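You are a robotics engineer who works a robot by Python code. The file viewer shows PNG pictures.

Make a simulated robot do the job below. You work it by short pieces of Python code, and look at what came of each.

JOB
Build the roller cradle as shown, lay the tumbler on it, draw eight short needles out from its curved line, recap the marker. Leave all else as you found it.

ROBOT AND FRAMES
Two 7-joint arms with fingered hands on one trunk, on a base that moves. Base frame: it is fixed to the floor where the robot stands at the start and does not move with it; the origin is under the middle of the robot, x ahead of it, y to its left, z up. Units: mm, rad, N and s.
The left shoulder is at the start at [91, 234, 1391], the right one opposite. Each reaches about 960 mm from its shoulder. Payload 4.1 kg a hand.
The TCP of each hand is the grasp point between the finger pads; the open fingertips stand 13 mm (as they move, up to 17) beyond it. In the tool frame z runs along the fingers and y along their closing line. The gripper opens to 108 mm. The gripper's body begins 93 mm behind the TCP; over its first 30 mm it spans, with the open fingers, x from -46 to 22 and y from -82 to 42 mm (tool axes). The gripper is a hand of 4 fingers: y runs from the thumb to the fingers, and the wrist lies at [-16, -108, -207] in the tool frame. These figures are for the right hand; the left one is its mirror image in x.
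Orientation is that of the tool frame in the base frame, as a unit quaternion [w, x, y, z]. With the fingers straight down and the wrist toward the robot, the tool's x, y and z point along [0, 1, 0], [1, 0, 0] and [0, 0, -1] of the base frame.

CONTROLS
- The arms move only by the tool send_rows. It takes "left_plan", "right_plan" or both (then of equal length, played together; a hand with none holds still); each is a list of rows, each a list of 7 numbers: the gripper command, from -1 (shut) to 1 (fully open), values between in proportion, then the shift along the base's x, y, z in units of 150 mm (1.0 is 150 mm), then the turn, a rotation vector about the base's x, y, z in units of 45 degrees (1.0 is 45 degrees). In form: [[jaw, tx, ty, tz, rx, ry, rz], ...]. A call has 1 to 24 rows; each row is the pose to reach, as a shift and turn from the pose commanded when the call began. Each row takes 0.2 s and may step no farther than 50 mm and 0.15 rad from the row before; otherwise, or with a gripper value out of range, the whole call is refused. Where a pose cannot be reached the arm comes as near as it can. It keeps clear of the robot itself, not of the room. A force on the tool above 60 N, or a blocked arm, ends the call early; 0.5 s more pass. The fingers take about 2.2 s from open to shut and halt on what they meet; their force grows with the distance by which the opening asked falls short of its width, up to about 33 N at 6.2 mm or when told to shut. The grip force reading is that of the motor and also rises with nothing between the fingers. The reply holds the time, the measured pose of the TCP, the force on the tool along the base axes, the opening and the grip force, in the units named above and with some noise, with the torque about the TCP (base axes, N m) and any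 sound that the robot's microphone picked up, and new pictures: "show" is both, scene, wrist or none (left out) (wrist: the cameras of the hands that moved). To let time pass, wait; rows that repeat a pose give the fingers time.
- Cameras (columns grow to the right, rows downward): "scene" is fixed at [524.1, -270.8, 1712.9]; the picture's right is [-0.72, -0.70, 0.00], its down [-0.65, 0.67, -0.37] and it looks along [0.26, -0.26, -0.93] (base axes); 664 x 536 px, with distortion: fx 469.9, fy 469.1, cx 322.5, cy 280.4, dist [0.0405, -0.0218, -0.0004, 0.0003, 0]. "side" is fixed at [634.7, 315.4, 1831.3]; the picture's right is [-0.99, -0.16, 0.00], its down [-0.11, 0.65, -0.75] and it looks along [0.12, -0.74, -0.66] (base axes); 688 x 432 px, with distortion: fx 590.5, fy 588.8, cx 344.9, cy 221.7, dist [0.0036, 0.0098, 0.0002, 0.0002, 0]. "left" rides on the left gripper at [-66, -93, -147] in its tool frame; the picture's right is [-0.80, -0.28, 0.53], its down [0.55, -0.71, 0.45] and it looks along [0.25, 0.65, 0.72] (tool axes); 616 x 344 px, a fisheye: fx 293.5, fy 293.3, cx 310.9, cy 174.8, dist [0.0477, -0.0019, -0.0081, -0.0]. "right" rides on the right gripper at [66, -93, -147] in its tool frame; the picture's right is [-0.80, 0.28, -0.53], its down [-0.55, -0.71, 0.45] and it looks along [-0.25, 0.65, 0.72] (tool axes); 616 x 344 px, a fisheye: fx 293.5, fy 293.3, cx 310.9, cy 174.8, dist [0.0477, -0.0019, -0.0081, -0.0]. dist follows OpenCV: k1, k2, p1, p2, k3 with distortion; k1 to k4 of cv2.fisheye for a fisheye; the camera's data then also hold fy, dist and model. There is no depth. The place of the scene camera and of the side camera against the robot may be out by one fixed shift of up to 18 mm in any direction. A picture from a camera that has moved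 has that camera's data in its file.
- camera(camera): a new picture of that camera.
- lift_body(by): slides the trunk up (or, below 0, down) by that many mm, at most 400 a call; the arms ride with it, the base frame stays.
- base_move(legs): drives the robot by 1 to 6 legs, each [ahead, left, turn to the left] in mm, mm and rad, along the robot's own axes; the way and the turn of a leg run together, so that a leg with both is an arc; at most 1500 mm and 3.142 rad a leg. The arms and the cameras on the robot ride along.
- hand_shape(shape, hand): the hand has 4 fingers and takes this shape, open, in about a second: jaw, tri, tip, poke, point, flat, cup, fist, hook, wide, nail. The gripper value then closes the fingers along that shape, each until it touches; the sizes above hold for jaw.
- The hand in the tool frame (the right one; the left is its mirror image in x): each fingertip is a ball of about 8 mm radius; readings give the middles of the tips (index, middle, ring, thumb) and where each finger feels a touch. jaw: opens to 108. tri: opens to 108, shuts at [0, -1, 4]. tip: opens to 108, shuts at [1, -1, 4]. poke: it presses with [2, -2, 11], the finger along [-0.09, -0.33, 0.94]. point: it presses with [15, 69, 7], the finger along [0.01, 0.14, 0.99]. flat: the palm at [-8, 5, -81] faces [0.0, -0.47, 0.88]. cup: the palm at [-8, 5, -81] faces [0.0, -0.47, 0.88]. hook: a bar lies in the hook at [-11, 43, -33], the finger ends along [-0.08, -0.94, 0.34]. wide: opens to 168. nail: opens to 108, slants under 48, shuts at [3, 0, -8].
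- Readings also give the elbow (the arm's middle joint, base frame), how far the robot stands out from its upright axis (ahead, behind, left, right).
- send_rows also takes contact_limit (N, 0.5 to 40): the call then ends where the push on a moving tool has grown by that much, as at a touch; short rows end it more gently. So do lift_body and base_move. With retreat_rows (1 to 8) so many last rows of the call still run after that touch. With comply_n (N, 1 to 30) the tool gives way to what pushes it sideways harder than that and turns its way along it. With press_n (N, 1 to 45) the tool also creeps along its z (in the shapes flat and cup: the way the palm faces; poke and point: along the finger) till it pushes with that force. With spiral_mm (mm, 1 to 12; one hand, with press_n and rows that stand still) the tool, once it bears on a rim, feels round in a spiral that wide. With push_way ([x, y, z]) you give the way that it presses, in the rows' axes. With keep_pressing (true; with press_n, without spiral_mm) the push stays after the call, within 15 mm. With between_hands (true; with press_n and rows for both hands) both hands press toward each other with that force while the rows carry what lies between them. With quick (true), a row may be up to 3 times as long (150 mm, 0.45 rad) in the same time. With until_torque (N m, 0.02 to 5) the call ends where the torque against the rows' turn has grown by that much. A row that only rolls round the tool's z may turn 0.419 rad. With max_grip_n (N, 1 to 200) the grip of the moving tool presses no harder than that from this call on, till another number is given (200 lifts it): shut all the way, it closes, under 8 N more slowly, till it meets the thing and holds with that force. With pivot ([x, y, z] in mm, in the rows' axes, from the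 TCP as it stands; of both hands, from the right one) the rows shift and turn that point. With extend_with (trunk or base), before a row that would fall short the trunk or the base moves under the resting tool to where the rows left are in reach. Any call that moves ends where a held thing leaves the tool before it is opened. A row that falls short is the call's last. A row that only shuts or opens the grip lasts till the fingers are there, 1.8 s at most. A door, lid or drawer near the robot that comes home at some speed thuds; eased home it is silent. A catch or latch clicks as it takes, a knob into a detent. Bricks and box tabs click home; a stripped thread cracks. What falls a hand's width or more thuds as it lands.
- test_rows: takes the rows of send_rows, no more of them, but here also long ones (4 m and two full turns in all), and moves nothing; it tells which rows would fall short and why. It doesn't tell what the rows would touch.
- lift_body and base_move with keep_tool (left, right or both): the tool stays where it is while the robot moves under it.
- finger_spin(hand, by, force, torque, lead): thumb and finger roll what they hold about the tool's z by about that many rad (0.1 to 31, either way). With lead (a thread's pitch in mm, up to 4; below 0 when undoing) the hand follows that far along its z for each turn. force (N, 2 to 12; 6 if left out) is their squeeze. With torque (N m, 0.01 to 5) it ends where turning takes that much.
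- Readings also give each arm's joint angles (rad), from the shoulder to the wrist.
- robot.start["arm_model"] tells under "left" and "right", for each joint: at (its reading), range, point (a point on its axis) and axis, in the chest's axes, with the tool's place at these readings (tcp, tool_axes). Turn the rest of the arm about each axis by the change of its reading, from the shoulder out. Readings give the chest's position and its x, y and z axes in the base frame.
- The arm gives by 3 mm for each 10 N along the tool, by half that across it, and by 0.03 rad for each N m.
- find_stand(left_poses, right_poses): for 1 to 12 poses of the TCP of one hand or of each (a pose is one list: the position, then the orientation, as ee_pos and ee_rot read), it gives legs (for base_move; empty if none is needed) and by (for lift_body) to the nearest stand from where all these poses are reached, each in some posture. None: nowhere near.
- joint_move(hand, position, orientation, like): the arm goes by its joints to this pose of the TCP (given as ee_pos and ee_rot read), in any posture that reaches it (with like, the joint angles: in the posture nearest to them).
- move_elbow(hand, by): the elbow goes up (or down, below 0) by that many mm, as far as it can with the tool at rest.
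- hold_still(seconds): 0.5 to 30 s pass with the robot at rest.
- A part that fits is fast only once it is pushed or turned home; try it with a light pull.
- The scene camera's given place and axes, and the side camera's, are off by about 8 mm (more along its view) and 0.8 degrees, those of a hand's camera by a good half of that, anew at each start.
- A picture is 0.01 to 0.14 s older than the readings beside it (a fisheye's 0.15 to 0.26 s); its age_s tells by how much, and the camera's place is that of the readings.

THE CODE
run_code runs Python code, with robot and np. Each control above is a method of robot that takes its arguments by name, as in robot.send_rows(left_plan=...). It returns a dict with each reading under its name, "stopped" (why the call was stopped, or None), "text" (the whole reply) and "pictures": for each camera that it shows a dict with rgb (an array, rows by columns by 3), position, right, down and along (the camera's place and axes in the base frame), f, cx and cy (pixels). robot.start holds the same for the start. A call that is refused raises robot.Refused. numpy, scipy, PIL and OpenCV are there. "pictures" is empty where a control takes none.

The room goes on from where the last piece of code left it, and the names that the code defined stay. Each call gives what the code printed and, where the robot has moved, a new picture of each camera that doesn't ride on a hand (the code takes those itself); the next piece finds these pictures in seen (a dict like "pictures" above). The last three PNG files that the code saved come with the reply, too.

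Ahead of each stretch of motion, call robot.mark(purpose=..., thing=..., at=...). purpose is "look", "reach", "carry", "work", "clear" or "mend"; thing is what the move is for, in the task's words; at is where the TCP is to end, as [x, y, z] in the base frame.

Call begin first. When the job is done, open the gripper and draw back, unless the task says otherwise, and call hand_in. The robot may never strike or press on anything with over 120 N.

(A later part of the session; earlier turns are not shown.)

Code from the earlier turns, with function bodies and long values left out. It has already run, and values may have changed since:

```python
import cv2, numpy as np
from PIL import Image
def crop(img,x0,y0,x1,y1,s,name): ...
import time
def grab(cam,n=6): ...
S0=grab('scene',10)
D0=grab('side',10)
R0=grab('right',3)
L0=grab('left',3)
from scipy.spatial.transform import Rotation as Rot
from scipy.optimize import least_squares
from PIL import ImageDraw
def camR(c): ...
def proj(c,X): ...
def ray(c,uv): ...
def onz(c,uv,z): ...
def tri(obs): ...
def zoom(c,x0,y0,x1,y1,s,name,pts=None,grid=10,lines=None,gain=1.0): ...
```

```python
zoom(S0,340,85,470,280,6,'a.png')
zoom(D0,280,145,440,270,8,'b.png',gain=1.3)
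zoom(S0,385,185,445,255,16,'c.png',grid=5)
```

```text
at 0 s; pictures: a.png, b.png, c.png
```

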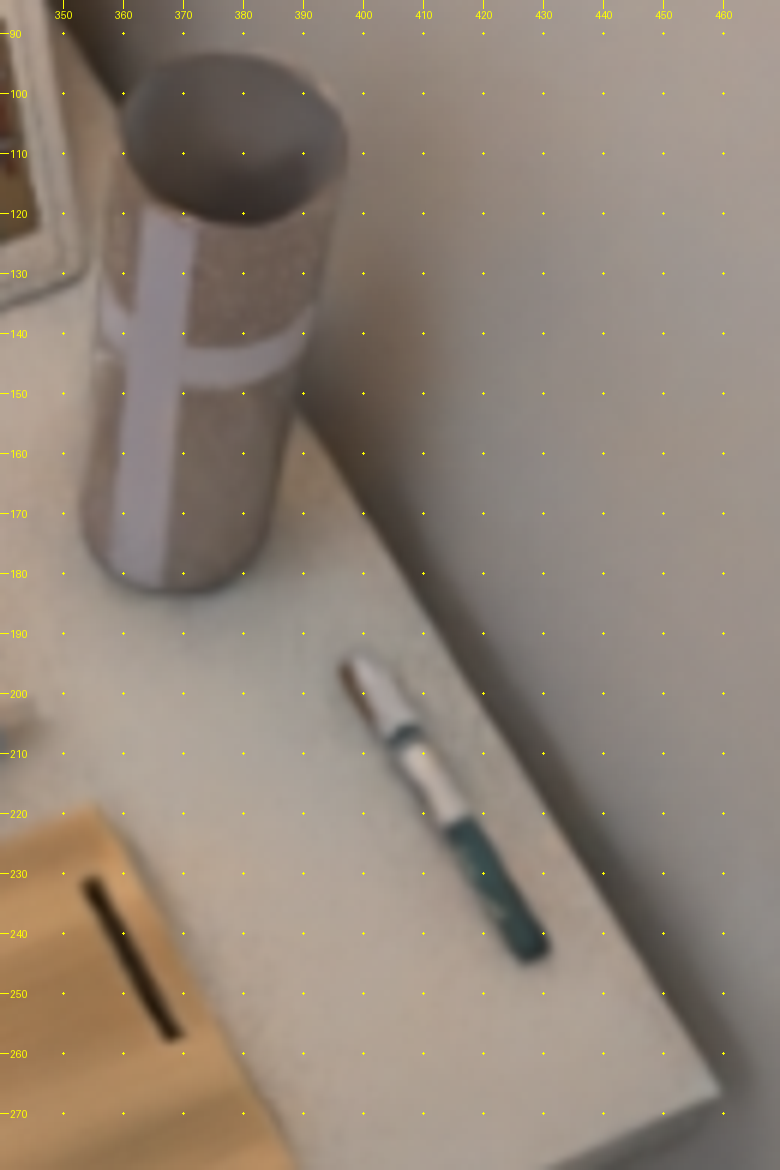

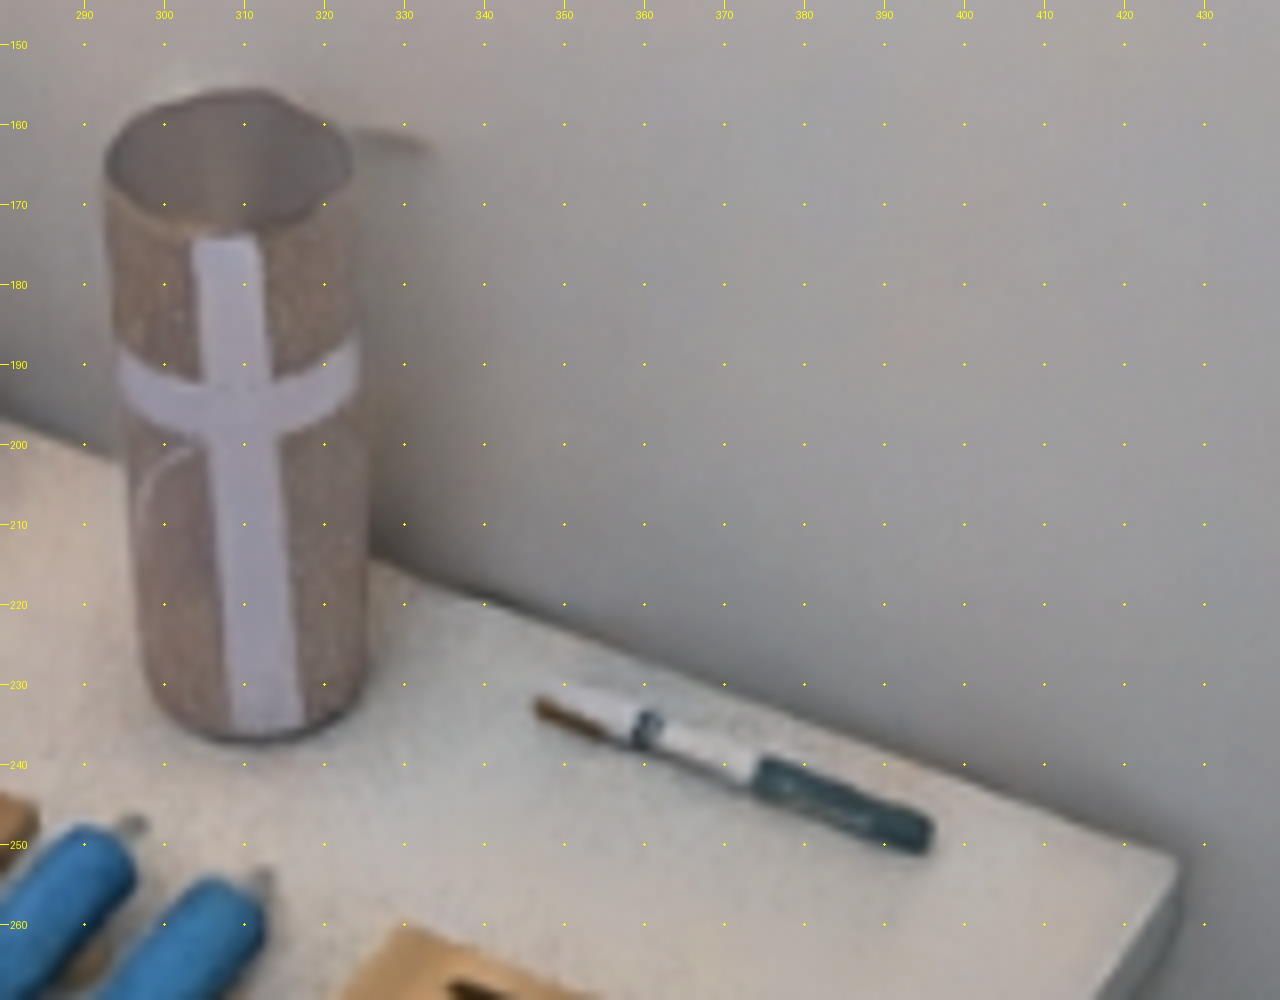

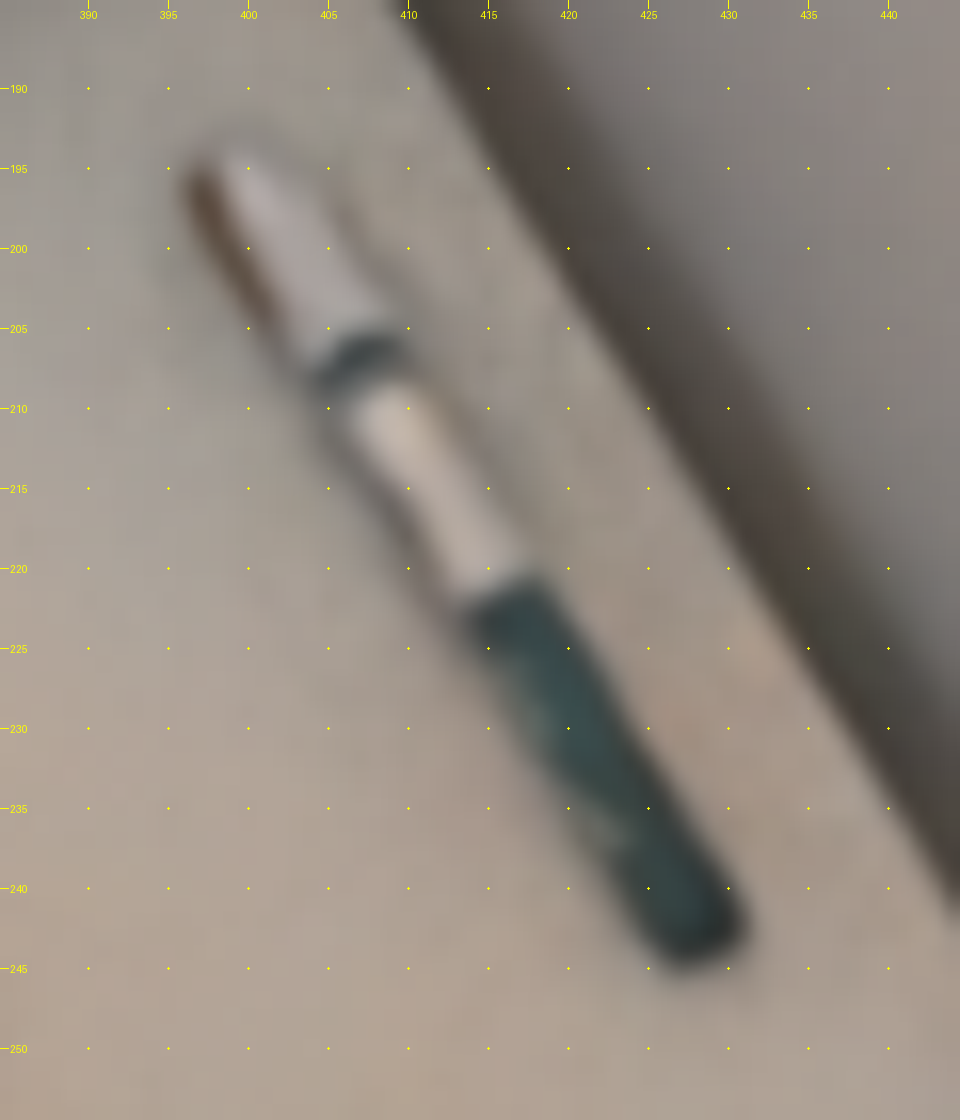

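```python
OB={
'holeL':{'S':(294.7,311.6),'D':(337.25,343.3),'L':(561.2,72.9),'R':(285.7,73.5)},
'holeR':{'S':(357.0,284.6),'D':(368.7,299.25)},
'slotLf':{'S':(251.4,272.9),'D':(278.4,337.9),'L':(503.6,36.8),'R':(305.2,46.2)},
'slotLn':{'S':(263.5,302.1),'D':(306.4,351.6),'L':(520.9,62.4),'R':(284.7,50.8)},
'slotRf':{'S':(354.4,230.8),'D':(335.5,267.9)},
'slotRn':{'S':(368.6,257.9),'D':(361.9,277.9)},
'cLf':{'S':(239.8,265.2),'D':(263.75,338.0),'L':(489.8,31.8),'R':(306.7,39.5)},
'cRf':{'S':(355.2,218.4),'D':(329.9,259.75)},
'cRn':{'S':(389.6,280.2),'D':(389,283.75)},
'cLn':{'S':(268.9,332.6),'D':(328.9,370.1),'L':(529.2,93.8),'R':(257.8,50.3)},
'tabR':{'S':(459.8,266.6),'D':(427.3,251.6)},
'tabL':{'S':(230.5,370),'D':(319,419),'L':(477.1,132.6),'R':(212.5,25.8)},
'cardTL':{'S':(121.3,48.8),'D':(88,202.7)},
'mkEnd':{'S':(428.8,243.7),'D':(395.6,248.8)},
'mkRing':{'S':(406.8,207),'D':(360.3,235.5)},
}
C0={'S':S0,'D':D0,'L':L0,'R':R0}
for k,o in OB.items():
    X,e=tri([(C0[a],np.array(uv)) for a,uv in o.items() if a in 'SD'])
    s=f"{k} SD {X.round(1)} {e}"
    if 'L' in o:
        X,e=tri([(C0[a],np.array(uv)) for a,uv in o.items() if a in 'LR']); s+=f"  LR {X.round(1)} {e}"
    print(s)
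```

```text
holeL SD [ 770.6 -440.8  812.1] [array([-1.2, -2. ]), array([1.9, 1. ])]  LR [ 779.3 -433.1  814.3] [array([0. , 0.4]), array([ 0.3, -0.1])]
holeR SD [ 720.  -569.8  816.4] [array([-1.4, -2.2]), array([2.1, 1.1])]
slotLf SD [ 898.5 -439.   805.1] [array([-1.2, -2.1]), array([2. , 1.3])]  LR [ 905.4 -429.2  813.3] [array([0. , 0.1]), array([ 0.1, -0. ])]
slotLn SD [ 831.3 -411.5  808.9] [array([-1.1, -1.9]), array([1.9, 1.1])]  LR [ 840.  -403.9  813.5] [array([-0. , -0.2]), array([-0.1,  0.1])]
slotRf SD [ 811.5 -661.   809. ] [array([-1.5, -2.7]), array([2.4, 1.5])]
slotRn SD [ 743.6 -630.4  818.5] [array([-1.5, -2.5]), array([2.3, 1.3])]
cLf SD [ 929.6 -434.2  804.1] [array([-1.2, -2.2]), array([2. , 1.4])]  LR [ 933.9 -422.4  813.6] [array([0., 0.]), array([ 0., -0.])]
cRf SD [ 829.6 -683.2  812.1] [array([-1.4, -2.6]), array([2.2, 1.4])]
cRn SD [ 679.  -623.   818.2] [array([-1.6, -2.5]), array([2.4, 1.1])]
cLn SD [ 776.9 -375.1  807.9] [array([-1.1, -1.8]), array([1.8, 1. ])]  LR [ 786.1 -366.7  814. ] [array([ 0. , -0.8]), array([-0.6,  0.2])]
tabR SD [ 596.3 -748.3  815.2] [array([-2. , -2.7]), array([2.7, 1. ])]
tabL SD [ 778.6 -272.6  794. ] [array([-0.8, -1.4]), array([1.5, 0.8])]  LR [ 792.6 -267.8  799.3] [array([ 0., -0.]), array([-0.,  0.])]
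cardTL SD [1313.2 -536.6 1044.7] [array([-1.6, -3.6]), array([1.9, 2.4])]
mkEnd SD [ 675.2 -744.6  815.8] [array([-1.6, -2.5]), array([2.3, 1.1])]
mkRing SD [ 768.8 -784.5  809.4] [array([-1.5, -2.7]), array([2.3, 1.4])]
at 0 s; pictures: none, as the robot has not moved
```

```python
def adj(c,p):
    # p: shift(3) in camera axes (mm), rotvec(3) in camera axes
    R=camR(c); q=dict(c)
    q['position']=np.array(c['position'])+R.T@p[:3]
    R2=(R.T@Rot.from_rotvec(p[3:6]).as_matrix()).T
    q['right'],q['down'],q['along']=R2
    return q
names=list(OB.keys())
flat=[n for n in names if n[:4] in('hole','slot') or n in('cLf','cRf','cRn','cLn')]
X0=np.array([tri([(C0[a],np.array(uv)) for a,uv in OB[n].items()])[0] for n in names])
def res(x):
    cs={k:adj(C0[k],x[6*i:6*i+6]) for i,k in enumerate('SDLR')}
    X=x[24:].reshape(-1,3); r=[]
    for n,p in zip(names,X):
        for a,uv in OB[n].items():
            w=1/0.3 if n[:4] in('hole','slot') else 1/0.6
            if n in('tabL','cardTL'): w=1/1.5
            r+=list((proj(cs[a],p)[0]-uv)*w)
    zs=np.array([X[names.index(n),2] for n in flat]); r+=list((zs-zs.mean())/0.1)
    r.append((X[names.index('tabL'),2]-X[names.index('tabR'),2])/1.)
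    for i,k in enumerate('SDLR'):
        sp,sr=(10,0.01) if k in 'SD' else (3,0.005)
        r+=list(x[6*i:6*i+3]/sp)+list(x[6*i+3:6*i+6]/sr)
    return np.array(r)
sol=least_squares(res,np.r_[np.zeros(24),X0.ravel()],x_scale='jac')
print(sol.cost); print(sol.x[:24].reshape(4,6).round(4))
PT=dict(zip(names,sol.x[24:].reshape(-1,3)))
for n in names: print(n,PT[n].round(1))
cS=adj(S0,sol.x[0:6]); cD=adj(D0,sol.x[6:12])
ctr=(PT['cLf']+PT['cRf']+PT['cRn']+PT['cLn'])/4
U=(PT['slotRf']+PT['slotRn']-PT['slotLf']-PT['slotLn']); U[2]=0; U/=np.linalg.norm(U); V=np.array([-U[1],U[0],0]); print(ctr,U,V,np.degrees(np.arctan2(V[1],V[0])))
def tb(X): X=np.array(X); return np.array([(X-ctr)@U,(X-ctr)@V,X[2]])
def bs(u,v,z): return np.array([ctr[0],ctr[1],0])+u*U+v*V+np.array([0,0,z])
for n in names: print(n,tb(PT[n]).round(1))
for uv in [(397,338),(450,435),(500,527)]: print('floor edge',tb(onz(cS,uv,0)).round())
print('robot',tb([0,0,0]), 'elbow',tb(robot.start['right_elbow']), tb(robot.start['right_ee_pos']), tb(robot.start['left_ee_pos']))
zoom(S0,360,280,560,536,4,'a.png',grid=20,gain=1.5)
```

```text
11.491970279747422
[[-6.7951e+00 -5.3175e+00 -1.6054e+00  1.5000e-03 -9.4000e-03 -4.7000e-03]
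 [-4.2210e+00  3.3085e+00  7.8691e+00 -3.8000e-03 -9.0000e-04  1.0500e-02]
 [-1.9750e-01  1.8990e-01  8.0000e-01  1.6000e-03 -2.0000e-03  8.0000e-04]
 [ 3.1470e-01  8.8160e-01 -1.6163e+00  3.0000e-04  6.0000e-04 -2.3000e-03]]
holeL [ 781.5 -433.4  812.4]
holeR [ 731.8 -564.1  812.4]
slotLf [ 907.1 -429.   812.4]
slotLn [ 841.5 -403.4  812.4]
slotRf [ 821.6 -650.9  812.4]
slotRn [ 755.7 -625.9  812.4]
cLf [ 937.  -423.1  812.4]
cRf [ 840.4 -674.8  812.4]
cRn [ 690.9 -618.3  812.4]
cLn [ 787.3 -366.4  812.4]
tabR [ 608.4 -750.   800.1]
tabL [ 790.6 -265.8  800.1]
cardTL [1303.9 -518.4 1063.8]
mkEnd [ 687.5 -742.   806.9]
mkRing [ 780.4 -777.8  806.6]
[ 813.88597756 -520.63967416  812.4382829 ] [-0.35954204 -0.93312889  0.        ] [ 0.93312889 -0.35954204  0.        ] -21.072073847293584
holeL [-69.8 -61.6 812.4]
holeR [ 70.1 -60.9 812.4]
slotLf [-119.    54.   812.4]
slotLn [-119.3  -16.4  812.4]
slotRf [118.8  54.  812.4]
slotRn [119.2 -16.4 812.4]
cLf [-135.3   79.8  812.4]
cRf [134.3  80.1 812.4]
cRn [135.3 -79.7 812.4]
cLn [-134.4  -80.3  812.4]
tabR [ 287.9 -109.3  800.1]
tabL [-229.4 -113.3  800.1]
cardTL [-178.2  456.4 1063.8]
mkEnd [252.  -38.3 806.9]
mkRing [252.   61.2 806.6]
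floor edge [295. -53.   0.]
floor edge [ 301. -432.    0.]
floor edge [ 304. -740.    0.]
robot [-193.19769471 -946.65236784    0.        ] elbow [ 225.0179365  -776.29422801 1062.5       ] [ 124.13818452 -360.67159191  968.3       ] [-363.32555162 -303.19154362 1024.6       ]
at 0 s; pictures: a.png
```

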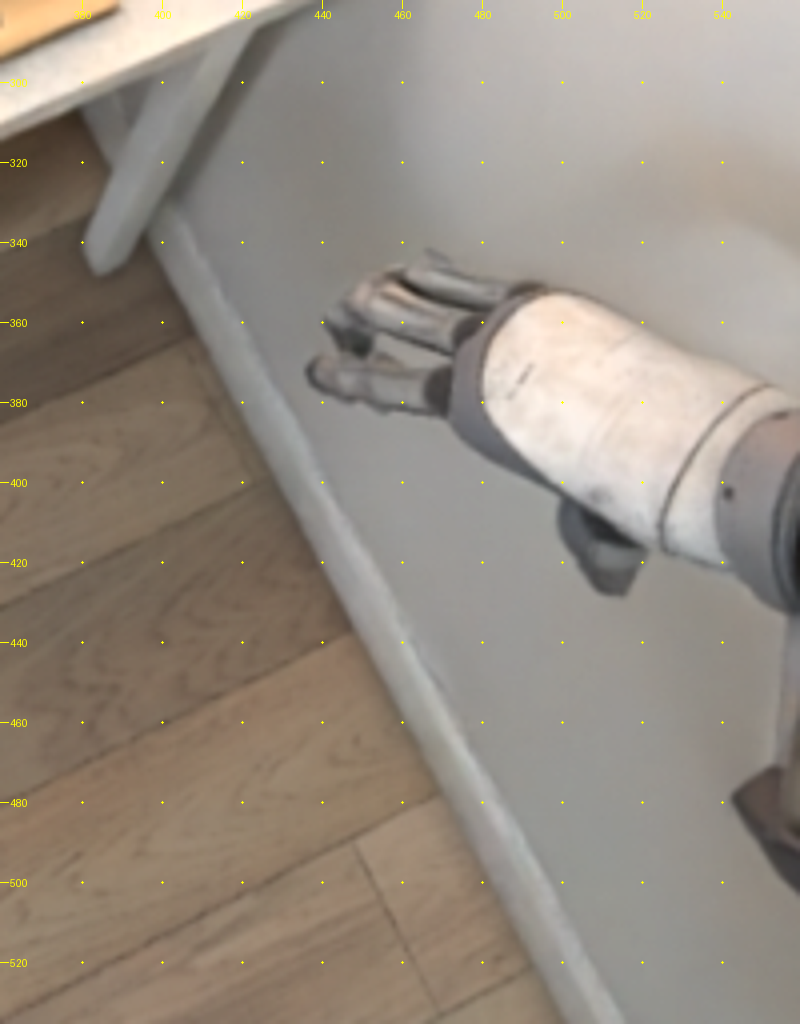

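```python
def T2(a,b): 
    X,e=tri([(cS,np.array(a)),(cD,np.array(b))]); return tb(X).round(1),e
sb=lambda X,Y:(X/7+164.5,Y/7+144.5); db=lambda X,Y:(X/8+154.5,Y/8+219.5)
for n,a,b in [('P1 earL',sb(400,333),db(445,565)),('P1 mid',sb(522,287),db(540,477)),('P1 earR',sb(645,244),db(636,388)),
 ('P2 earL',sb(822,178),db(760,262)),('P2 mid',sb(938,135),db(836,182)),('P2 earR',sb(1057,90),db(920,103)),
 ('P1 botL',sb(399,427),db(462,697)),('P1 botR',sb(693,320),db(682,474)),('P2 botL',sb(808,273),db(768,383)),('P2 botR',sb(1092,165),db(960,185)),
 ('green far',sb(95,228),db(110,590)),('green near',sb(314,768),db(697,878)),
 ('rol1 L',sb(552,682),db(795,810)),('rol2 L',sb(493,565),db(660,738)),('rol1 axL',sb(487,712),db(757,858)),
 ('rol1 axR',sb(1262,410),db(1262,282)),('rol2 axR',sb(1195,298),db(1133,225)),
 ('tum top',(378.5,107),(308,164)),('stripe top',(367.8,120.5),(307.8,174)),('stripe bot',(362,181),(312.8,235.5)),('cross',(365.5,145),(309.7,196)),
 ('cap end',(399,194),(347.5,231)),('mk mid',(415.8,221.8),(374.2,241.4)),('card botR',(353,132),(279,211)),('cardTR',(332,0),(221.5,110))]:
    print(n,*T2(a,b))
def rect(c,z,u0,u1,v0,v1,s,name,g=20,gain=1.0):
    us=np.arange(u0,u1,1/s); vs=np.arange(v1,v0,-1/s)
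    uu,vv=np.meshgrid(us,vs); X=np.array([ctr[0],ctr[1],z])+uu.reshape(-1,1)*U+vv.reshape(-1,1)*V
    p=proj(c,X).astype(np.float32).reshape(len(vs),len(us),2)
    im=cv2.remap(c['rgb'],p[...,0],p[...,1],cv2.INTER_CUBIC)
    im=np.clip(im*float(gain),0,255).astype(np.uint8)
    if name is None: return im
    I=Image.fromarray(im); d=ImageDraw.Draw(I)
    for u in range(int(np.ceil(u0/g)*g),int(u1),g):
        d.text(((u-u0)*s-6,0),str(u),fill=(255,255,0))
        for v in range(int(np.ceil(v0/g)*g),int(v1),g):
            X,Y=(u-u0)*s,(v1-v)*s; d.ellipse([X-1,Y-1,X+1,Y+1],fill=(255,255,0))
    for v in range(int(np.ceil(v0/g)*g),int(v1),g): d.text((0,(v1-v)*s-5),str(v),fill=(255,255,0))
    I.save(name); return im
rect(cS,812.4,-240,320,-120,330,2.4,'a.png'); _=rect(cD,812.4,-240,320,-120,330,2.4,'b.png',gain=1.3)
```

```text
P1 earL [-109.5  238.5  851.8] [array([-0.2, -0.4]), array([0.3, 0.2])]
P1 mid [-69.7 238.3 850.9] [array([-0., -0.]), array([0., 0.])]
P1 earR [-29.8 235.6 852.6] [array([0. , 0.1]), array([-0.1, -0.1])]
P2 earL [ 29.2 235.7 852.4] [array([-0., -0.]), array([0., 0.])]
P2 mid [ 68.6 236.7 851.5] [array([-0.1, -0.2]), array([0.2, 0.2])]
P2 earR [109.  235.1 852.6] [array([0., 0.]), array([-0., -0.])]
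P1 botL [-120.5  232.4  811.7] [array([0., 0.]), array([-0., -0.])]
P1 botR [-21.2 232.1 810. ] [array([-0. , -0.1]), array([0.1, 0.1])]
P2 botL [ 18.5 230.3 813.8] [array([0., 0.]), array([-0., -0.])]
P2 botR [119.1 231.6 811.4] [array([0., 0.]), array([-0., -0.])]
green far [-180.5  287.2  884.4] [array([-0.1, -0.1]), array([0.1, 0.1])]
green near [-180.3   92.8  884.4] [array([-0.1, -0.2]), array([0.2, 0.1])]
rol1 L [-108.5  126.5  814.4] [array([0.1, 0.3]), array([-0.2, -0.2])]
rol2 L [-111.   168.6  821.6] [array([-0.1, -0.1]), array([0.1, 0.1])]
rol1 axL [-130.1  122.2  820. ] [array([0.1, 0.2]), array([-0.2, -0.2])]
rol1 axR [131.  127.4 808.9] [array([-0.1, -0.2]), array([0.2, 0.1])]
rol2 axR [127.5 171.2 814.7] [array([-0.2, -0.5]), array([0.4, 0.3])]
tum top [ 222.   187.  1003.6] [array([-0. , -0.1]), array([0.1, 0.1])]
stripe top [ 190.   167.4 1002.5] [array([0. , 0.1]), array([-0.1, -0.1])]
stripe bot [191.4 164.  807.6] [array([-0.1, -0.3]), array([0.2, 0.2])]
cross [188.2 163.3 938.5] [array([-0.2, -0.6]), array([0.4, 0.3])]
cap end [252.7  99.  804.5] [array([0.1, 0.2]), array([-0.2, -0.1])]
mk mid [254.3  22.2 802. ] [array([0.1, 0.1]), array([-0.1, -0.1])]
card botR [234.  298.7 801.9] [array([-0. , -0.1]), array([0., 0.])]
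cardTR [ 233.9  435.  1059.5] [array([-2. , -7.7]), array([3.5, 4.4])]
at 0 s; pictures: a.png, b.png
```

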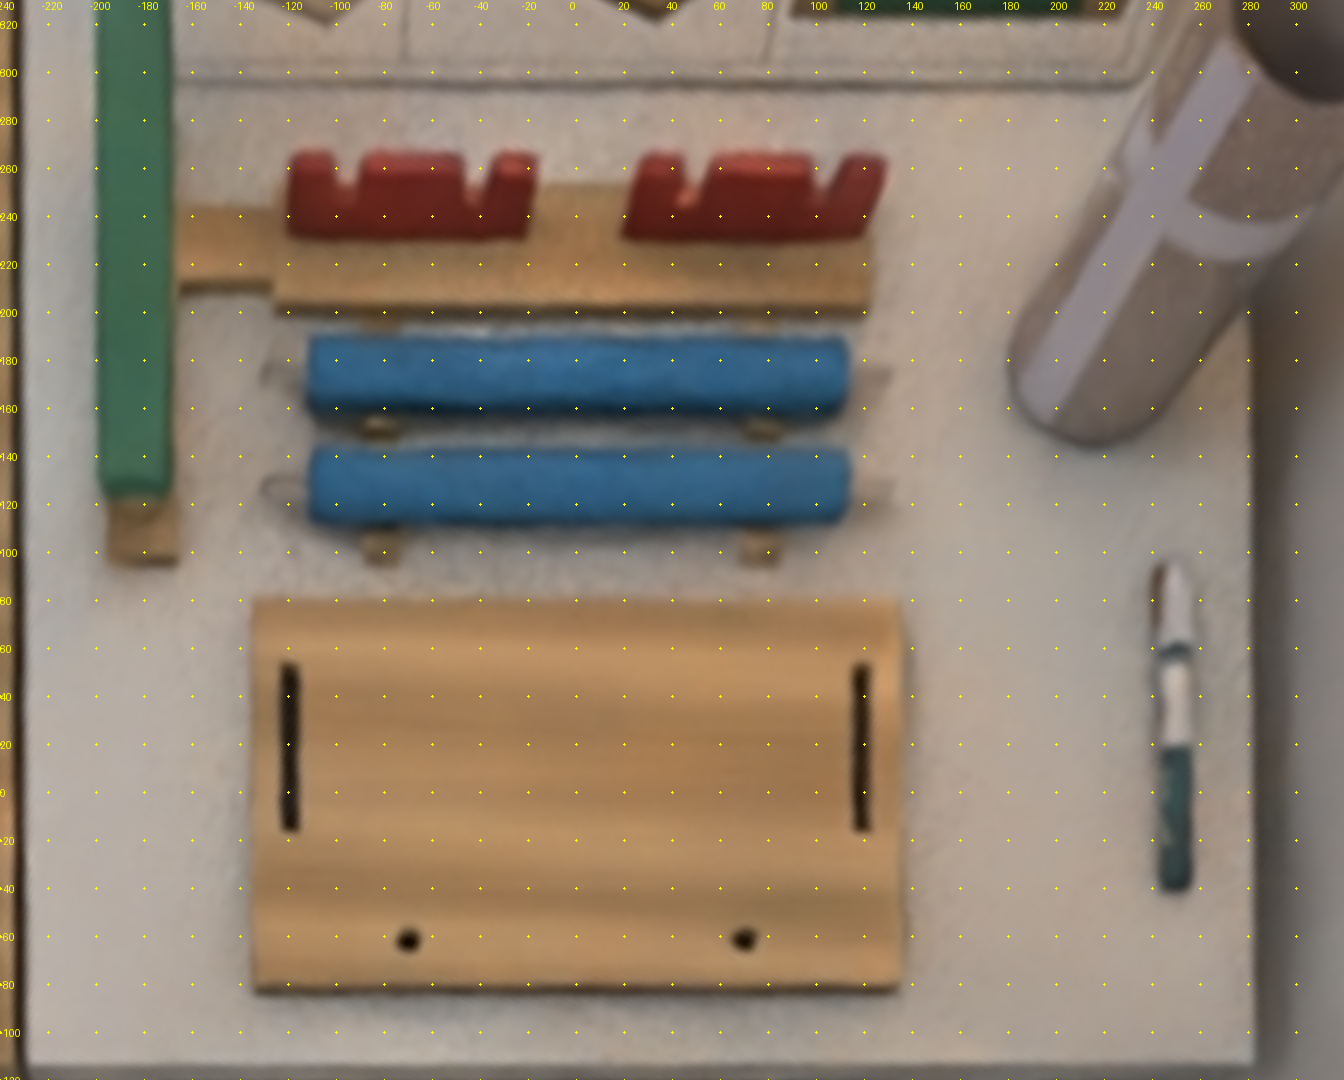

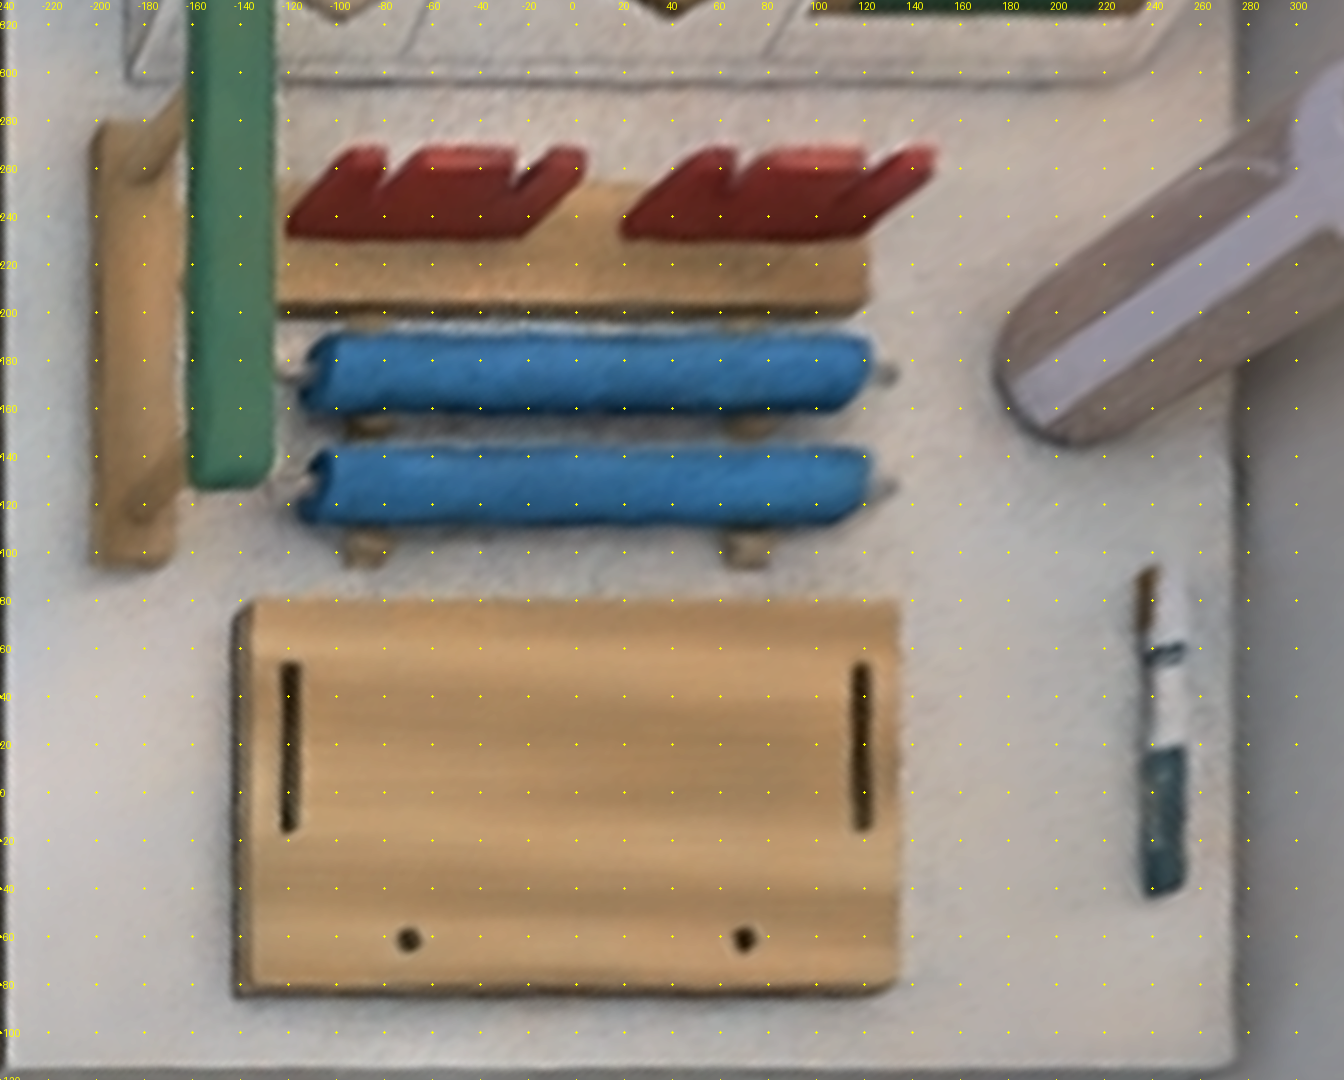

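```python
AM=robot.start['arm_model']
def fk(h,q):
    m=AM[h]; R=np.eye(3); t=np.zeros(3); pts=[]; axs=[]
    for i in range(7):
        p=np.array(m['point'][i]); a=np.array(m['axis'][i]); a=a/np.linalg.norm(a)
        pts.append(R@p+t); axs.append(R@a)
        Ri=Rot.from_rotvec(a*(q[i]-m['at'][i])).as_matrix()
        t=R@(p-Ri@p)+t; R=R@Ri
    return R@np.array(m['tcp'])+t, R@np.array(m['tool_axes']).T, np.array(pts), np.array(axs)
for h in ('left','right'):
    p,R,pts,axs=fk(h,np.zeros(7)); print(h,p.round(),'\n',pts.round(),'\n',axs.round(2),'\n',R.round(2))
Z=np.array([0,0,1.])
TB=np.array([U,V,Z]).T   # table->base rotation
def Rt(y,z):
    z=np.array(z,float); z/=np.linalg.norm(z); y=np.array(y,float); y-=z*(y@z); y/=np.linalg.norm(y)
    return TB@np.array([np.cross(y,z),y,z]).T
def quat(R): x,y,z,w=Rot.from_matrix(R).as_quat(); return [w,x,y,z]
def q2R(q): return Rot.from_quat([q[1],q[2],q[3],q[0]]).as_matrix()
r=robot.test_rows(right_plan=[[1,0.5,0.5,0,0,0,-0.5]]); print({k:v for k,v in r.items() if k!='pictures'})
Rv=Rt([0,1,0],[0,0,-1]); Ru=Rt([1,0,0],[0,0,-1])
ps=lambda p,R:list(bs(*p))+quat(R)
r=robot.find_stand(left_poses=[ps((-180,190,880),Ru),ps((0,-61,880),Rv),ps((252,0,807),Ru)],right_poses=[ps((70,235,840),Rv),ps((-70,235,840),Rv),ps((119,19,840),Ru),ps((-119,19,840),Ru)])
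print({k:v for k,v in r.items() if k!='pictures'})
```

```text
left [  31.  289. -943.] 
 [[  66.  168.    0.]
 [  66.  242.    0.]
 [  66.  241. -115.]
 [  98.  241. -383.]
 [  67.  241. -488.]
 [  68.  306. -713.]
 [  68.  305. -768.]] 
 [[ 0.   -0.96 -0.29]
 [ 1.   -0.    0.  ]
 [-0.    0.    1.  ]
 [-0.   -1.    0.  ]
 [-0.    0.    1.  ]
 [-0.   -1.    0.  ]
 [-0.    0.    1.  ]] 
 [[ 0.   0.8 -0.6]
 [ 1.  -0.  -0. ]
 [-0.  -0.6 -0.8]]
right [  30. -287. -943.] 
 [[  66. -163.    1.]
 [  65. -237.    1.]
 [  66. -237. -114.]
 [  98. -237. -382.]
 [  67. -238. -488.]
 [  68. -303. -712.]
 [  68. -303. -767.]] 
 [[-0.   -0.95  0.3 ]
 [-1.   -0.   -0.  ]
 [ 0.   -0.   -1.  ]
 [-0.   -1.    0.  ]
 [ 0.   -0.   -1.  ]
 [-0.   -1.    0.  ]
 [ 0.   -0.   -1.  ]] 
 [[ 0.   0.8 -0.6]
 [ 1.  -0.  -0. ]
 [-0.  -0.6 -0.8]]
{'stopped': None, 'text': 'every row is in reach\nright fingertips at the last pose, as now bent (base frame): [[566.0, -447.0, 966.0], [560.0, -465.0, 966.0], [553.0, -481.0, 970.0], [447.0, -415.0, 968.0]]', 'every row is in reach': '', 'right fingertips at the last pose, as now bent (base frame)': [[566.0, -447.0, 966.0], [560.0, -465.0, 966.0], [553.0, -481.0, 970.0], [447.0, -415.0, 968.0]]}
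{'stopped': None, 'text': 'legs: [[450.0, -375.0, 0.0], [0.0, 0.0, -0.262]]\nby: -500.0', 'legs': [[450.0, -375.0, 0.0], [0.0, 0.0, -0.262]], 'by': -500.0}
at 0 s; pictures: scene, side
```

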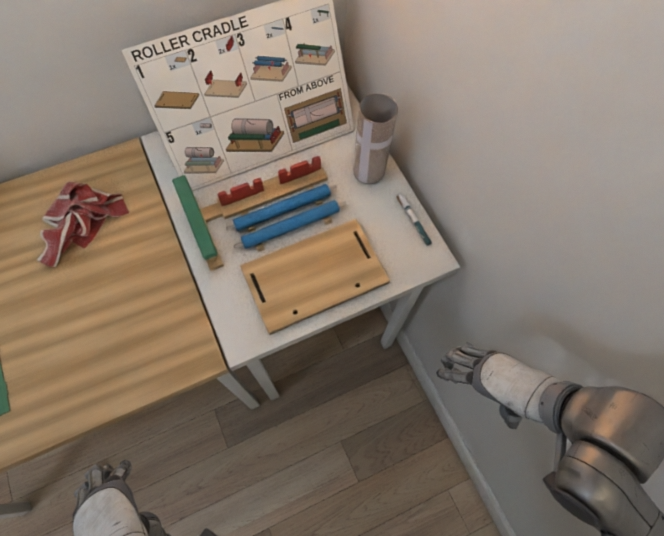

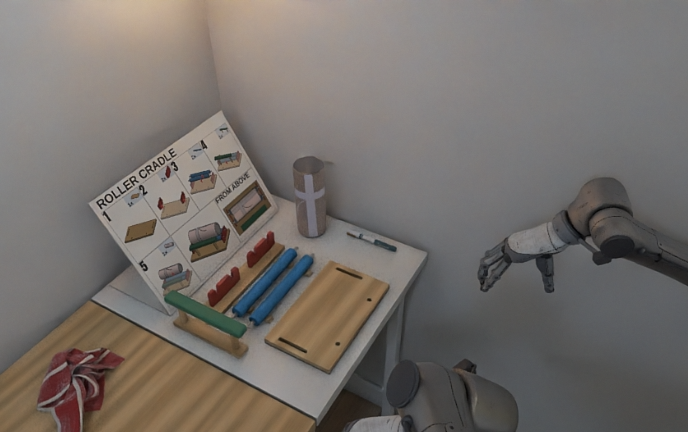

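```python
def Rz(a): return Rot.from_rotvec([0,0,a]).as_matrix()
def chest_of(u,v,hd,z):
    # hd: degrees to the left of V
    R=Rz(np.arctan2(V[1],V[0])+np.radians(hd)); p=bs(u,v,z)+R@np.array([4.,0,0]); return p,R
def ik(h,chest,p,R,q0,iters=60,elb=None):
    cp,cR=chest; pt=cR.T@(p-cp); Rt_=cR.T@R; q=np.array(q0,float); rg=np.array(AM[h]['range'])
    for it in range(iters):
        x,Rc,pts,axs=fk(h,q)
        e=np.r_[pt-x,200*Rot.from_matrix(Rt_@Rc.T).as_rotvec()]
        J=np.vstack([np.cross(axs,x-pts).T,200*axs.T])
        Ji=J.T@np.linalg.inv(J@J.T+100*np.eye(6))
        dq=Ji@e
        if elb is not None:
            g=np.zeros(7); g[1]=elb-q[1]; dq+=(np.eye(7)-np.linalg.pinv(J)@J)@g*0.5
        m=np.abs(dq).max()
        if m>0.3: dq*=0.3/m
        q=np.clip(q+dq,rg[:,0]+.03,rg[:,1]-.03)
        if np.linalg.norm(e)<0.3 and m<2e-3: break
    return q,np.linalg.norm(e)
def links(h,chest,q):
    cp,cR=chest; x,Rc,pts,axs=fk(h,q); W=pts@cR.T+cp; A=axs@cR.T
    w=W[5]; f=W[4]+A[4]*((w-W[4])@A[4])
    return dict(sh=tb(W[1]),el=tb(W[3]),fore=tb(f),wr=tb(w))
qR0=np.array(robot.start['right_joint angles']); qL0=np.array(robot.start['left_joint angles'])
def hs(a,pitch=0): # handshake pose, heading a deg right of V, x up (right hand)
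    a=np.radians(a); p=np.radians(pitch); z=np.array([np.sin(a)*np.cos(p),np.cos(a)*np.cos(p),-np.sin(p)]); y=np.array([np.cos(a),-np.sin(a),0]); return Rt(y,z)
tasks=[('right','pR pick',(70,235,842),Rv),('right','pR place',(119,19,842),Ru),('left','pL pick',(-70,235,842),Rv),('left','pL place',(-119,19,842),Ru),
('right','rol',(0,170,820),Rv),('right','rolp',(0,-7,840),Rv),('left','green',(-180,190,878),Ru),('left','greenp',(0,-61,878),Rv),
('right','tum',(222,187,905),hs(40)),('right','tump',(0,19,885),Rv),('left','mk',(252,0,807),Ru)]
for st in [(-150,-440,0,1230),(-180,-440,-15,1230),(-220,-440,-25,1230)]:
    ch=chest_of(*st); print(st)
    for h,n,p,R in tasks:
        q,e=ik(h,ch,bs(*p),R,[0.6,0.4,0,1.3,0,-0.6,0],elb=0.4); L=links(h,ch,q)
        print(' ',n,round(e,1),q.round(2),'el',L['el'].round(),'fore',L['fore'].round(),'wr',L['wr'].round())
```

```text
(-150, -440, 0, 1230)
  pR pick 0.0 [ 0.46  0.39 -0.41  1.75  0.22 -1.43  0.59] el [ 205. -166.  924.] fore [  32.   98. 1027.] wr [  86.  127. 1049.]
  pR place 81.4 [ 0.2  -0.03 -0.3   1.96 -0.76 -1.98  1.46] el [  61. -265.  862.] fore [ -46.    8. 1016.] wr [6.000e+00 1.000e+00 1.055e+03]
  pL pick 0.0 [ 1.16  0.3  -1.44  1.48  0.53 -1.32  1.59] el [-401.    2. 1091.] fore [ -88.   75. 1010.] wr [ -86.  127. 1049.]
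  pL place 0.0 [ 0.53  0.39 -0.82  2.09  0.94 -1.42 -0.29] el [-494. -145.  931.] fore [-212.  -27. 1060.] wr [-227.   35. 1049.]
  rol 0.0 [ 0.39  0.39 -0.63  1.91  0.1  -1.49  0.8 ] el [ 204. -194.  908.] fore [-29.  24. 999.] wr [  16.   62. 1027.]
  rolp 0.0 [ 0.05  0.39 -0.74  2.39 -0.15 -1.71  0.8 ] el [ 213. -325.  871.] fore [ -29. -153. 1019.] wr [  16. -115. 1047.]
  green 0.0 [ 0.8   0.42 -0.63  1.61  1.24 -1.43 -0.63] el [-487.  -63. 1007.] fore [-257.  154. 1108.] wr [-288.  206. 1085.]
  greenp 0.0 [ 1.17  0.08 -1.64  2.11  0.54 -1.97  2.19] el [-319.  -13. 1072.] fore [ -54. -211. 1053.] wr [ -16. -169. 1085.]
  tum 99.7 [ 1.61 -0.34  2.54  1.3  -0.89  1.04  1.1 ] el [-122.  -31. 1178.] fore [ 18. 181. 965.] wr [ 37. 128. 932.]
  tump 0.0 [ 0.19  0.39 -0.7   2.42 -0.04 -1.85  0.82] el [ 211. -267.  881.] fore [ -28. -127. 1063.] wr [  16.  -89. 1092.]
  mk 0.0 [ 1.38 -0.29 -1.62  1.05  1.3  -0.6   0.13] el [-175.  -54. 1121.] fore [ 137.  -48. 1009.] wr [ 144.   16. 1014.]
(-180, -440, -15, 1230)
  pR pick 0.0 [ 0.74  0.38 -0.79  1.54  0.4  -1.25  0.71] el [ 226. -176.  984.] fore [  37.   93. 1023.] wr [  86.  127. 1049.]
  pR place 88.8 [ 0.36  0.02 -0.56  1.82 -0.52 -1.98  1.61] el [  90. -272.  881.] fore [ -47.   -3. 1017.] wr [   5.    0. 1056.]
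  pL pick 0.0 [ 0.78  0.38 -0.97  1.62  0.23 -1.57  1.36] el [-395.   -1.  990.] fore [ -73.   76. 1011.] wr [ -86.  127. 1049.]
  pL place 0.0 [ 0.3   0.41 -0.59  2.24  0.81 -1.54 -0.26] el [-482. -136.  897.] fore [-214.  -28. 1059.] wr [-227.   35. 1049.]
  rol 0.0 [ 0.67  0.38 -0.96  1.74  0.27 -1.34  0.93] el [ 223. -199.  962.] fore [-23.  20. 996.] wr [  16.   62. 1027.]
  rolp 0.0 [ 0.28  0.39 -0.9   2.27  0.   -1.64  0.82] el [ 213. -339.  887.] fore [ -28. -153. 1018.] wr [  16. -115. 1047.]
  green 0.0 [ 0.52  0.41 -0.24  1.82  1.05 -1.65 -0.6 ] el [-457.  -57.  943.] fore [-259.  152. 1107.] wr [-288.  206. 1085.]
  greenp 40.5 [ 1.11  0.22 -1.59  2.2   0.57 -1.98  2.33] el [-290.   33. 1063.] fore [ -62. -207. 1058.] wr [ -17. -170. 1087.]
  tum 143.5 [ 1.64 -0.37  2.54  1.08 -0.94  1.12  0.98] el [ -59.  -55. 1184.] fore [ 76. 176. 988.] wr [ 92. 126. 949.]
  tump 0.0 [ 0.41  0.39 -0.87  2.29  0.12 -1.75  0.86] el [ 221. -287.  908.] fore [ -27. -128. 1062.] wr [  16.  -89. 1092.]
  mk 0.0 [ 1.33 -0.02 -1.64  1.25  1.06 -0.6   0.46] el [-182.   10. 1121.] fore [121. -42. 997.] wr [ 144.   16. 1014.]
(-220, -440, -25, 1230)
  pR pick 0.0 [ 0.99  0.38 -1.12  1.38  0.6  -1.04  0.8 ] el [ 222. -186. 1052.] fore [  41.   90. 1021.] wr [  86.  127. 1049.]
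  pR place 100.2 [ 0.65  0.29 -0.95  1.84  0.15 -1.98  2.1 ] el [ 185. -265.  947.] fore [ -39.  -34. 1025.] wr [ 6.000e+00 -1.000e+00  1.059e+03]
  pL pick 0.0 [ 0.64  0.38 -0.76  1.67  0.1  -1.66  1.29] el [-386.    1.  956.] fore [ -68.   77. 1011.] wr [ -86.  127. 1049.]
  pL place 0.0 [ 0.2   0.41 -0.49  2.29  0.73 -1.57 -0.22] el [-485. -119.  886.] fore [-216.  -28. 1057.] wr [-227.   35. 1049.]
  rol 0.0 [ 0.9   0.37 -1.2   1.62  0.43 -1.16  1.01] el [ 221. -210. 1019.] fore [-19.  18. 994.] wr [  16.   62. 1027.]
  rolp 0.0 [ 0.4   0.39 -0.96  2.19  0.13 -1.56  0.78] el [ 198. -363.  905.] fore [ -30. -152. 1020.] wr [  16. -115. 1047.]
  green 0.0 [ 0.41  0.41 -0.08  1.93  0.98 -1.72 -0.56] el [-454.  -46.  922.] fore [-261.  151. 1106.] wr [-288.  206. 1085.]
  greenp 107.1 [ 0.7   0.13 -1.29  2.12  0.08 -1.98  1.87] el [-290.  -42.  941.] fore [ -40. -225. 1058.] wr [ -21. -176. 1096.]
  tum 157.7 [ 1.61 -0.37  2.54  0.89 -0.99  1.14  0.89] el [ -32.  -83. 1175.] fore [100. 158. 990.] wr [114. 111. 947.]
  tump 0.0 [ 0.54  0.39 -0.94  2.2   0.24 -1.64  0.83] el [ 211. -316.  932.] fore [ -28. -128. 1063.] wr [  16.  -89. 1092.]
  mk 0.0 [ 1.29  0.1  -1.62  1.27  0.99 -0.62  0.57] el [-182.   34. 1118.] fore [116. -39. 993.] wr [ 144.   16. 1014.]
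at 0 s; pictures: none, as the robot has not moved
```

```python
def fkb(h,Q):
    m=AM[h]; N=len(Q); R=np.tile(np.eye(3),(N,1,1)); t=np.zeros((N,3)); pts=[]; axs=[]
    for i in range(7):
        p=np.array(m['point'][i]); a=np.array(m['axis'][i]); a=a/np.linalg.norm(a)
        pts.append(R@p+t); axs.append(R@a)
        K=np.array([[0,-a[2],a[1]],[a[2],0,-a[0]],[-a[1],a[0],0]]); th=(Q[:,i]-m['at'][i])[:,None,None]
        Ri=np.eye(3)+np.sin(th)*K+(1-np.cos(th))*(K@K)
        t=np.einsum('nij,nj->ni',R,p-Ri@p)+t; R=R@Ri
    return R@np.array(m['tcp'])+t, R@np.array(m['tool_axes']).T, np.stack(pts,1), np.stack(axs,1)
def ikb(h,PT_,RT_,Q,iters=40,mar=0.05):
    rg=np.array(AM[h]['range']); Q=Q.copy()
    for it in range(iters):
        x,Rc,pts,axs=fkb(h,Q)
        e=np.concatenate([PT_-x,200*Rot.from_matrix(RT_@Rc.transpose(0,2,1)).as_rotvec()],1)
        J=np.concatenate([np.cross(axs,x[:,None]-pts),200*axs],2).transpose(0,2,1)
        dq=np.einsum('nji,nj->ni',J,np.linalg.solve(J@J.transpose(0,2,1)+100*np.eye(6),e[...,None])[...,0])
        m=np.abs(dq).max(1,keepdims=True); dq*=np.minimum(1,0.4/np.maximum(m,1e-9))
        Q=np.clip(Q+dq,rg[:,0]+mar,rg[:,1]-mar)
    return Q,np.linalg.norm(e,axis=1),pts,axs
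rng=np.random.default_rng(0)
def seeds(n):
    return np.c_[rng.uniform(-.2,1.6,n),rng.uniform(0,1.2,n),rng.uniform(-1.6,.5,n),rng.uniform(.7,2.2,n),rng.uniform(-1.6,1.6,n),rng.uniform(-1.6,.5,n),rng.uniform(-1.5,1.5,n)]
def family(h,ch,p,R,n=40):
    cp,cR=ch; Q,e,pts,axs=ikb(h,np.tile(cR.T@(p-cp),(n,1)),np.tile(cR.T@R,(n,1,1)),seeds(n))
    ok=e<1; Q=Q[ok]; el=(pts[ok,3]@cR.T+cp-[ctr[0],ctr[1],0])@TB
    rg=np.array(AM[h]['range']); mar=np.minimum(Q-rg[:,0],rg[:,1]-Q); mar[:,3]=np.minimum(Q[:,3]-0.3,rg[3,1]-Q[:,3])
    return Q,el,mar.min(1) if len(Q) else np.array([])
Rmu=Rt([-1,0,0],[0,0,-1])
tasks=[('left','pRpick',(70,235,842),Rv),('left','pRpl',(119,19,842),Ru),('right','pRpick',(70,235,842),Rv),('right','pRpl',(119,19,842),Ru),('left','pLpick',(-70,235,842),Rv),('left','pLpl',(-119,19,842),Ru),
('right','pLpl',(-119,19,842),Rmu),
('right','rol',(0,170,820),Rv),('right','rolp',(0,-7,880),Rv),('left','gr',(-180,190,878),Ru),('left','grp',(0,-61,900),Rv),('right','gr',(-180,190,878),Rmu),('right','grp',(0,-61,900),Rv),
('right','tum0',(222,187,905),hs(0,10)),('right','tum25',(222,187,905),hs(25,10)),('right','tum45',(222,187,905),hs(45,10)),('right','tump',(0,19,885),Rv),('left','mk',(252,0,807),Ru),('right','mk',(252,70,807),Ru)]
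t0=time.time()
print(' '*24,' '.join(f"{h[0]}{n:6s}" for h,n,_,_ in tasks))
for st in [(-150,-440,0,1374),(-150,-440,0,1300),(-200,-440,-15,1374),(-200,-440,-15,1300),(-200,-440,-15,1230),(-200,-440,-30,1300),(-250,-440,-30,1300),(-150,-440,-15,1300)]:
    ch=chest_of(*st); out=[]
    for h,n,p,R in tasks:
        Q,el,mar=family(h,ch,bs(*p),R); k=(el[:,0]<215)&(el[:,2]>900) if len(Q) else []
        out.append(f"{mar[k].max():7.2f}" if len(Q) and k.any() else '   -   ')
    print(f"{str(st):24s}",' '.join(out))
print(time.time()-t0)
```

```text
lpRpick lpRpl   rpRpick rpRpl   lpLpick lpLpl   rpLpl   rrol    rrolp   lgr     lgrp    rgr     rgrp    rtum0   rtum25  rtum45  rtump   lmk     rmk    
(-150, -440, 0, 1374)       -       0.39    0.81    0.23    0.53    0.72    0.66    0.72    0.40    0.96    0.30    0.84    0.26    0.17    0.51    0.23    0.43    -       0.42
(-150, -440, 0, 1300)       0.19    0.47    0.76    0.14    0.58    0.56    0.49    0.71    0.24    0.99    0.33    0.94    0.10    0.62    0.28    0.27    0.28    -       0.31
(-200, -440, -15, 1374)     0.32    0.58    0.82    0.45    0.78    0.66    0.78    0.83    0.50    0.94    0.26    0.51    0.34    0.61    0.37    0.34    0.54    -       0.46
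(-200, -440, -15, 1300)     0.49    0.66    0.81    0.17    0.65    0.48    0.65    0.80    0.34    0.79    0.36    0.64    0.18    0.05    0.57    0.28    0.39    0.21    0.36
(-200, -440, -15, 1230)     0.53    0.72    0.74    0.24    0.62    0.39    0.52    0.68    0.28    0.70    0.49    0.72    -       -       0.31    0.33    0.21    0.32    0.17
(-200, -440, -30, 1300)     0.55    0.75    0.58    0.59    0.60    0.56    0.66    0.63    0.48    0.60    0.29    -       0.32    0.48    0.34    0.28    0.52    0.60    0.35
(-250, -440, -30, 1300)     0.70    0.85    0.71    0.20    0.65    0.41    0.79    0.75    0.48    0.78    0.51    0.19    0.31    0.27    0.51    0.35    0.53    0.45    0.41
(-150, -440, -15, 1300)     0.62    0.78    0.58    0.13    0.74    0.57    0.61    0.64    0.38    0.79    0.49    0.53    0.23    0.16    0.51    0.19    0.43    0.39    0.29
13.02328610420227
at 0 s; pictures: none, as the robot has not moved
```

```python
zoom(R0,0,220,140,344,8,'a.png',gain=1.3)
zoom(S0,0,320,420,536,3,'b.png',grid=20,gain=1.6)
for uv in [(0,248),(33,277),(52,343),(20,280)]:
    print(uv,[onz(R0,uv,z).round() for z in (100,200,300,400)])
for n,c,uv in [('white leg',cS,(273,398)),('wood leg',cS,(255,407)),('white R leg',cS,(386,347))]: print(n,tb(onz(c,uv,0)).round())
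print(tb(onz(L0,(496,241),0)),tb(onz(L0,(477,245),0)))
```

```text
(0, 248) [array([278.,  58., 100.]), array([284.,   8., 200.]), array([290., -41., 300.]), array([296., -90., 400.])]
(33, 277) [array([279., -94., 100.]), array([ 285., -128.,  200.]), array([ 291., -162.,  300.]), array([ 297., -197.,  400.])]
(52, 343) [array([ 145., -249.,  100.]), array([ 164., -268.,  200.]), array([ 183., -287.,  300.]), array([ 202., -306.,  400.])]
(20, 280) [array([243., -62., 100.]), array([253., -99., 200.]), array([ 262., -137.,  300.]), array([ 272., -174.,  400.])]
white leg [-210.  -65.    0.]
wood leg [-280.  -67.    0.]
white R leg [242. -66.   0.]
[-191.39872384  -67.05412945    0.        ] [-266.84374743  -65.75097829    0.        ]
at 0 s; pictures: a.png, b.png
```

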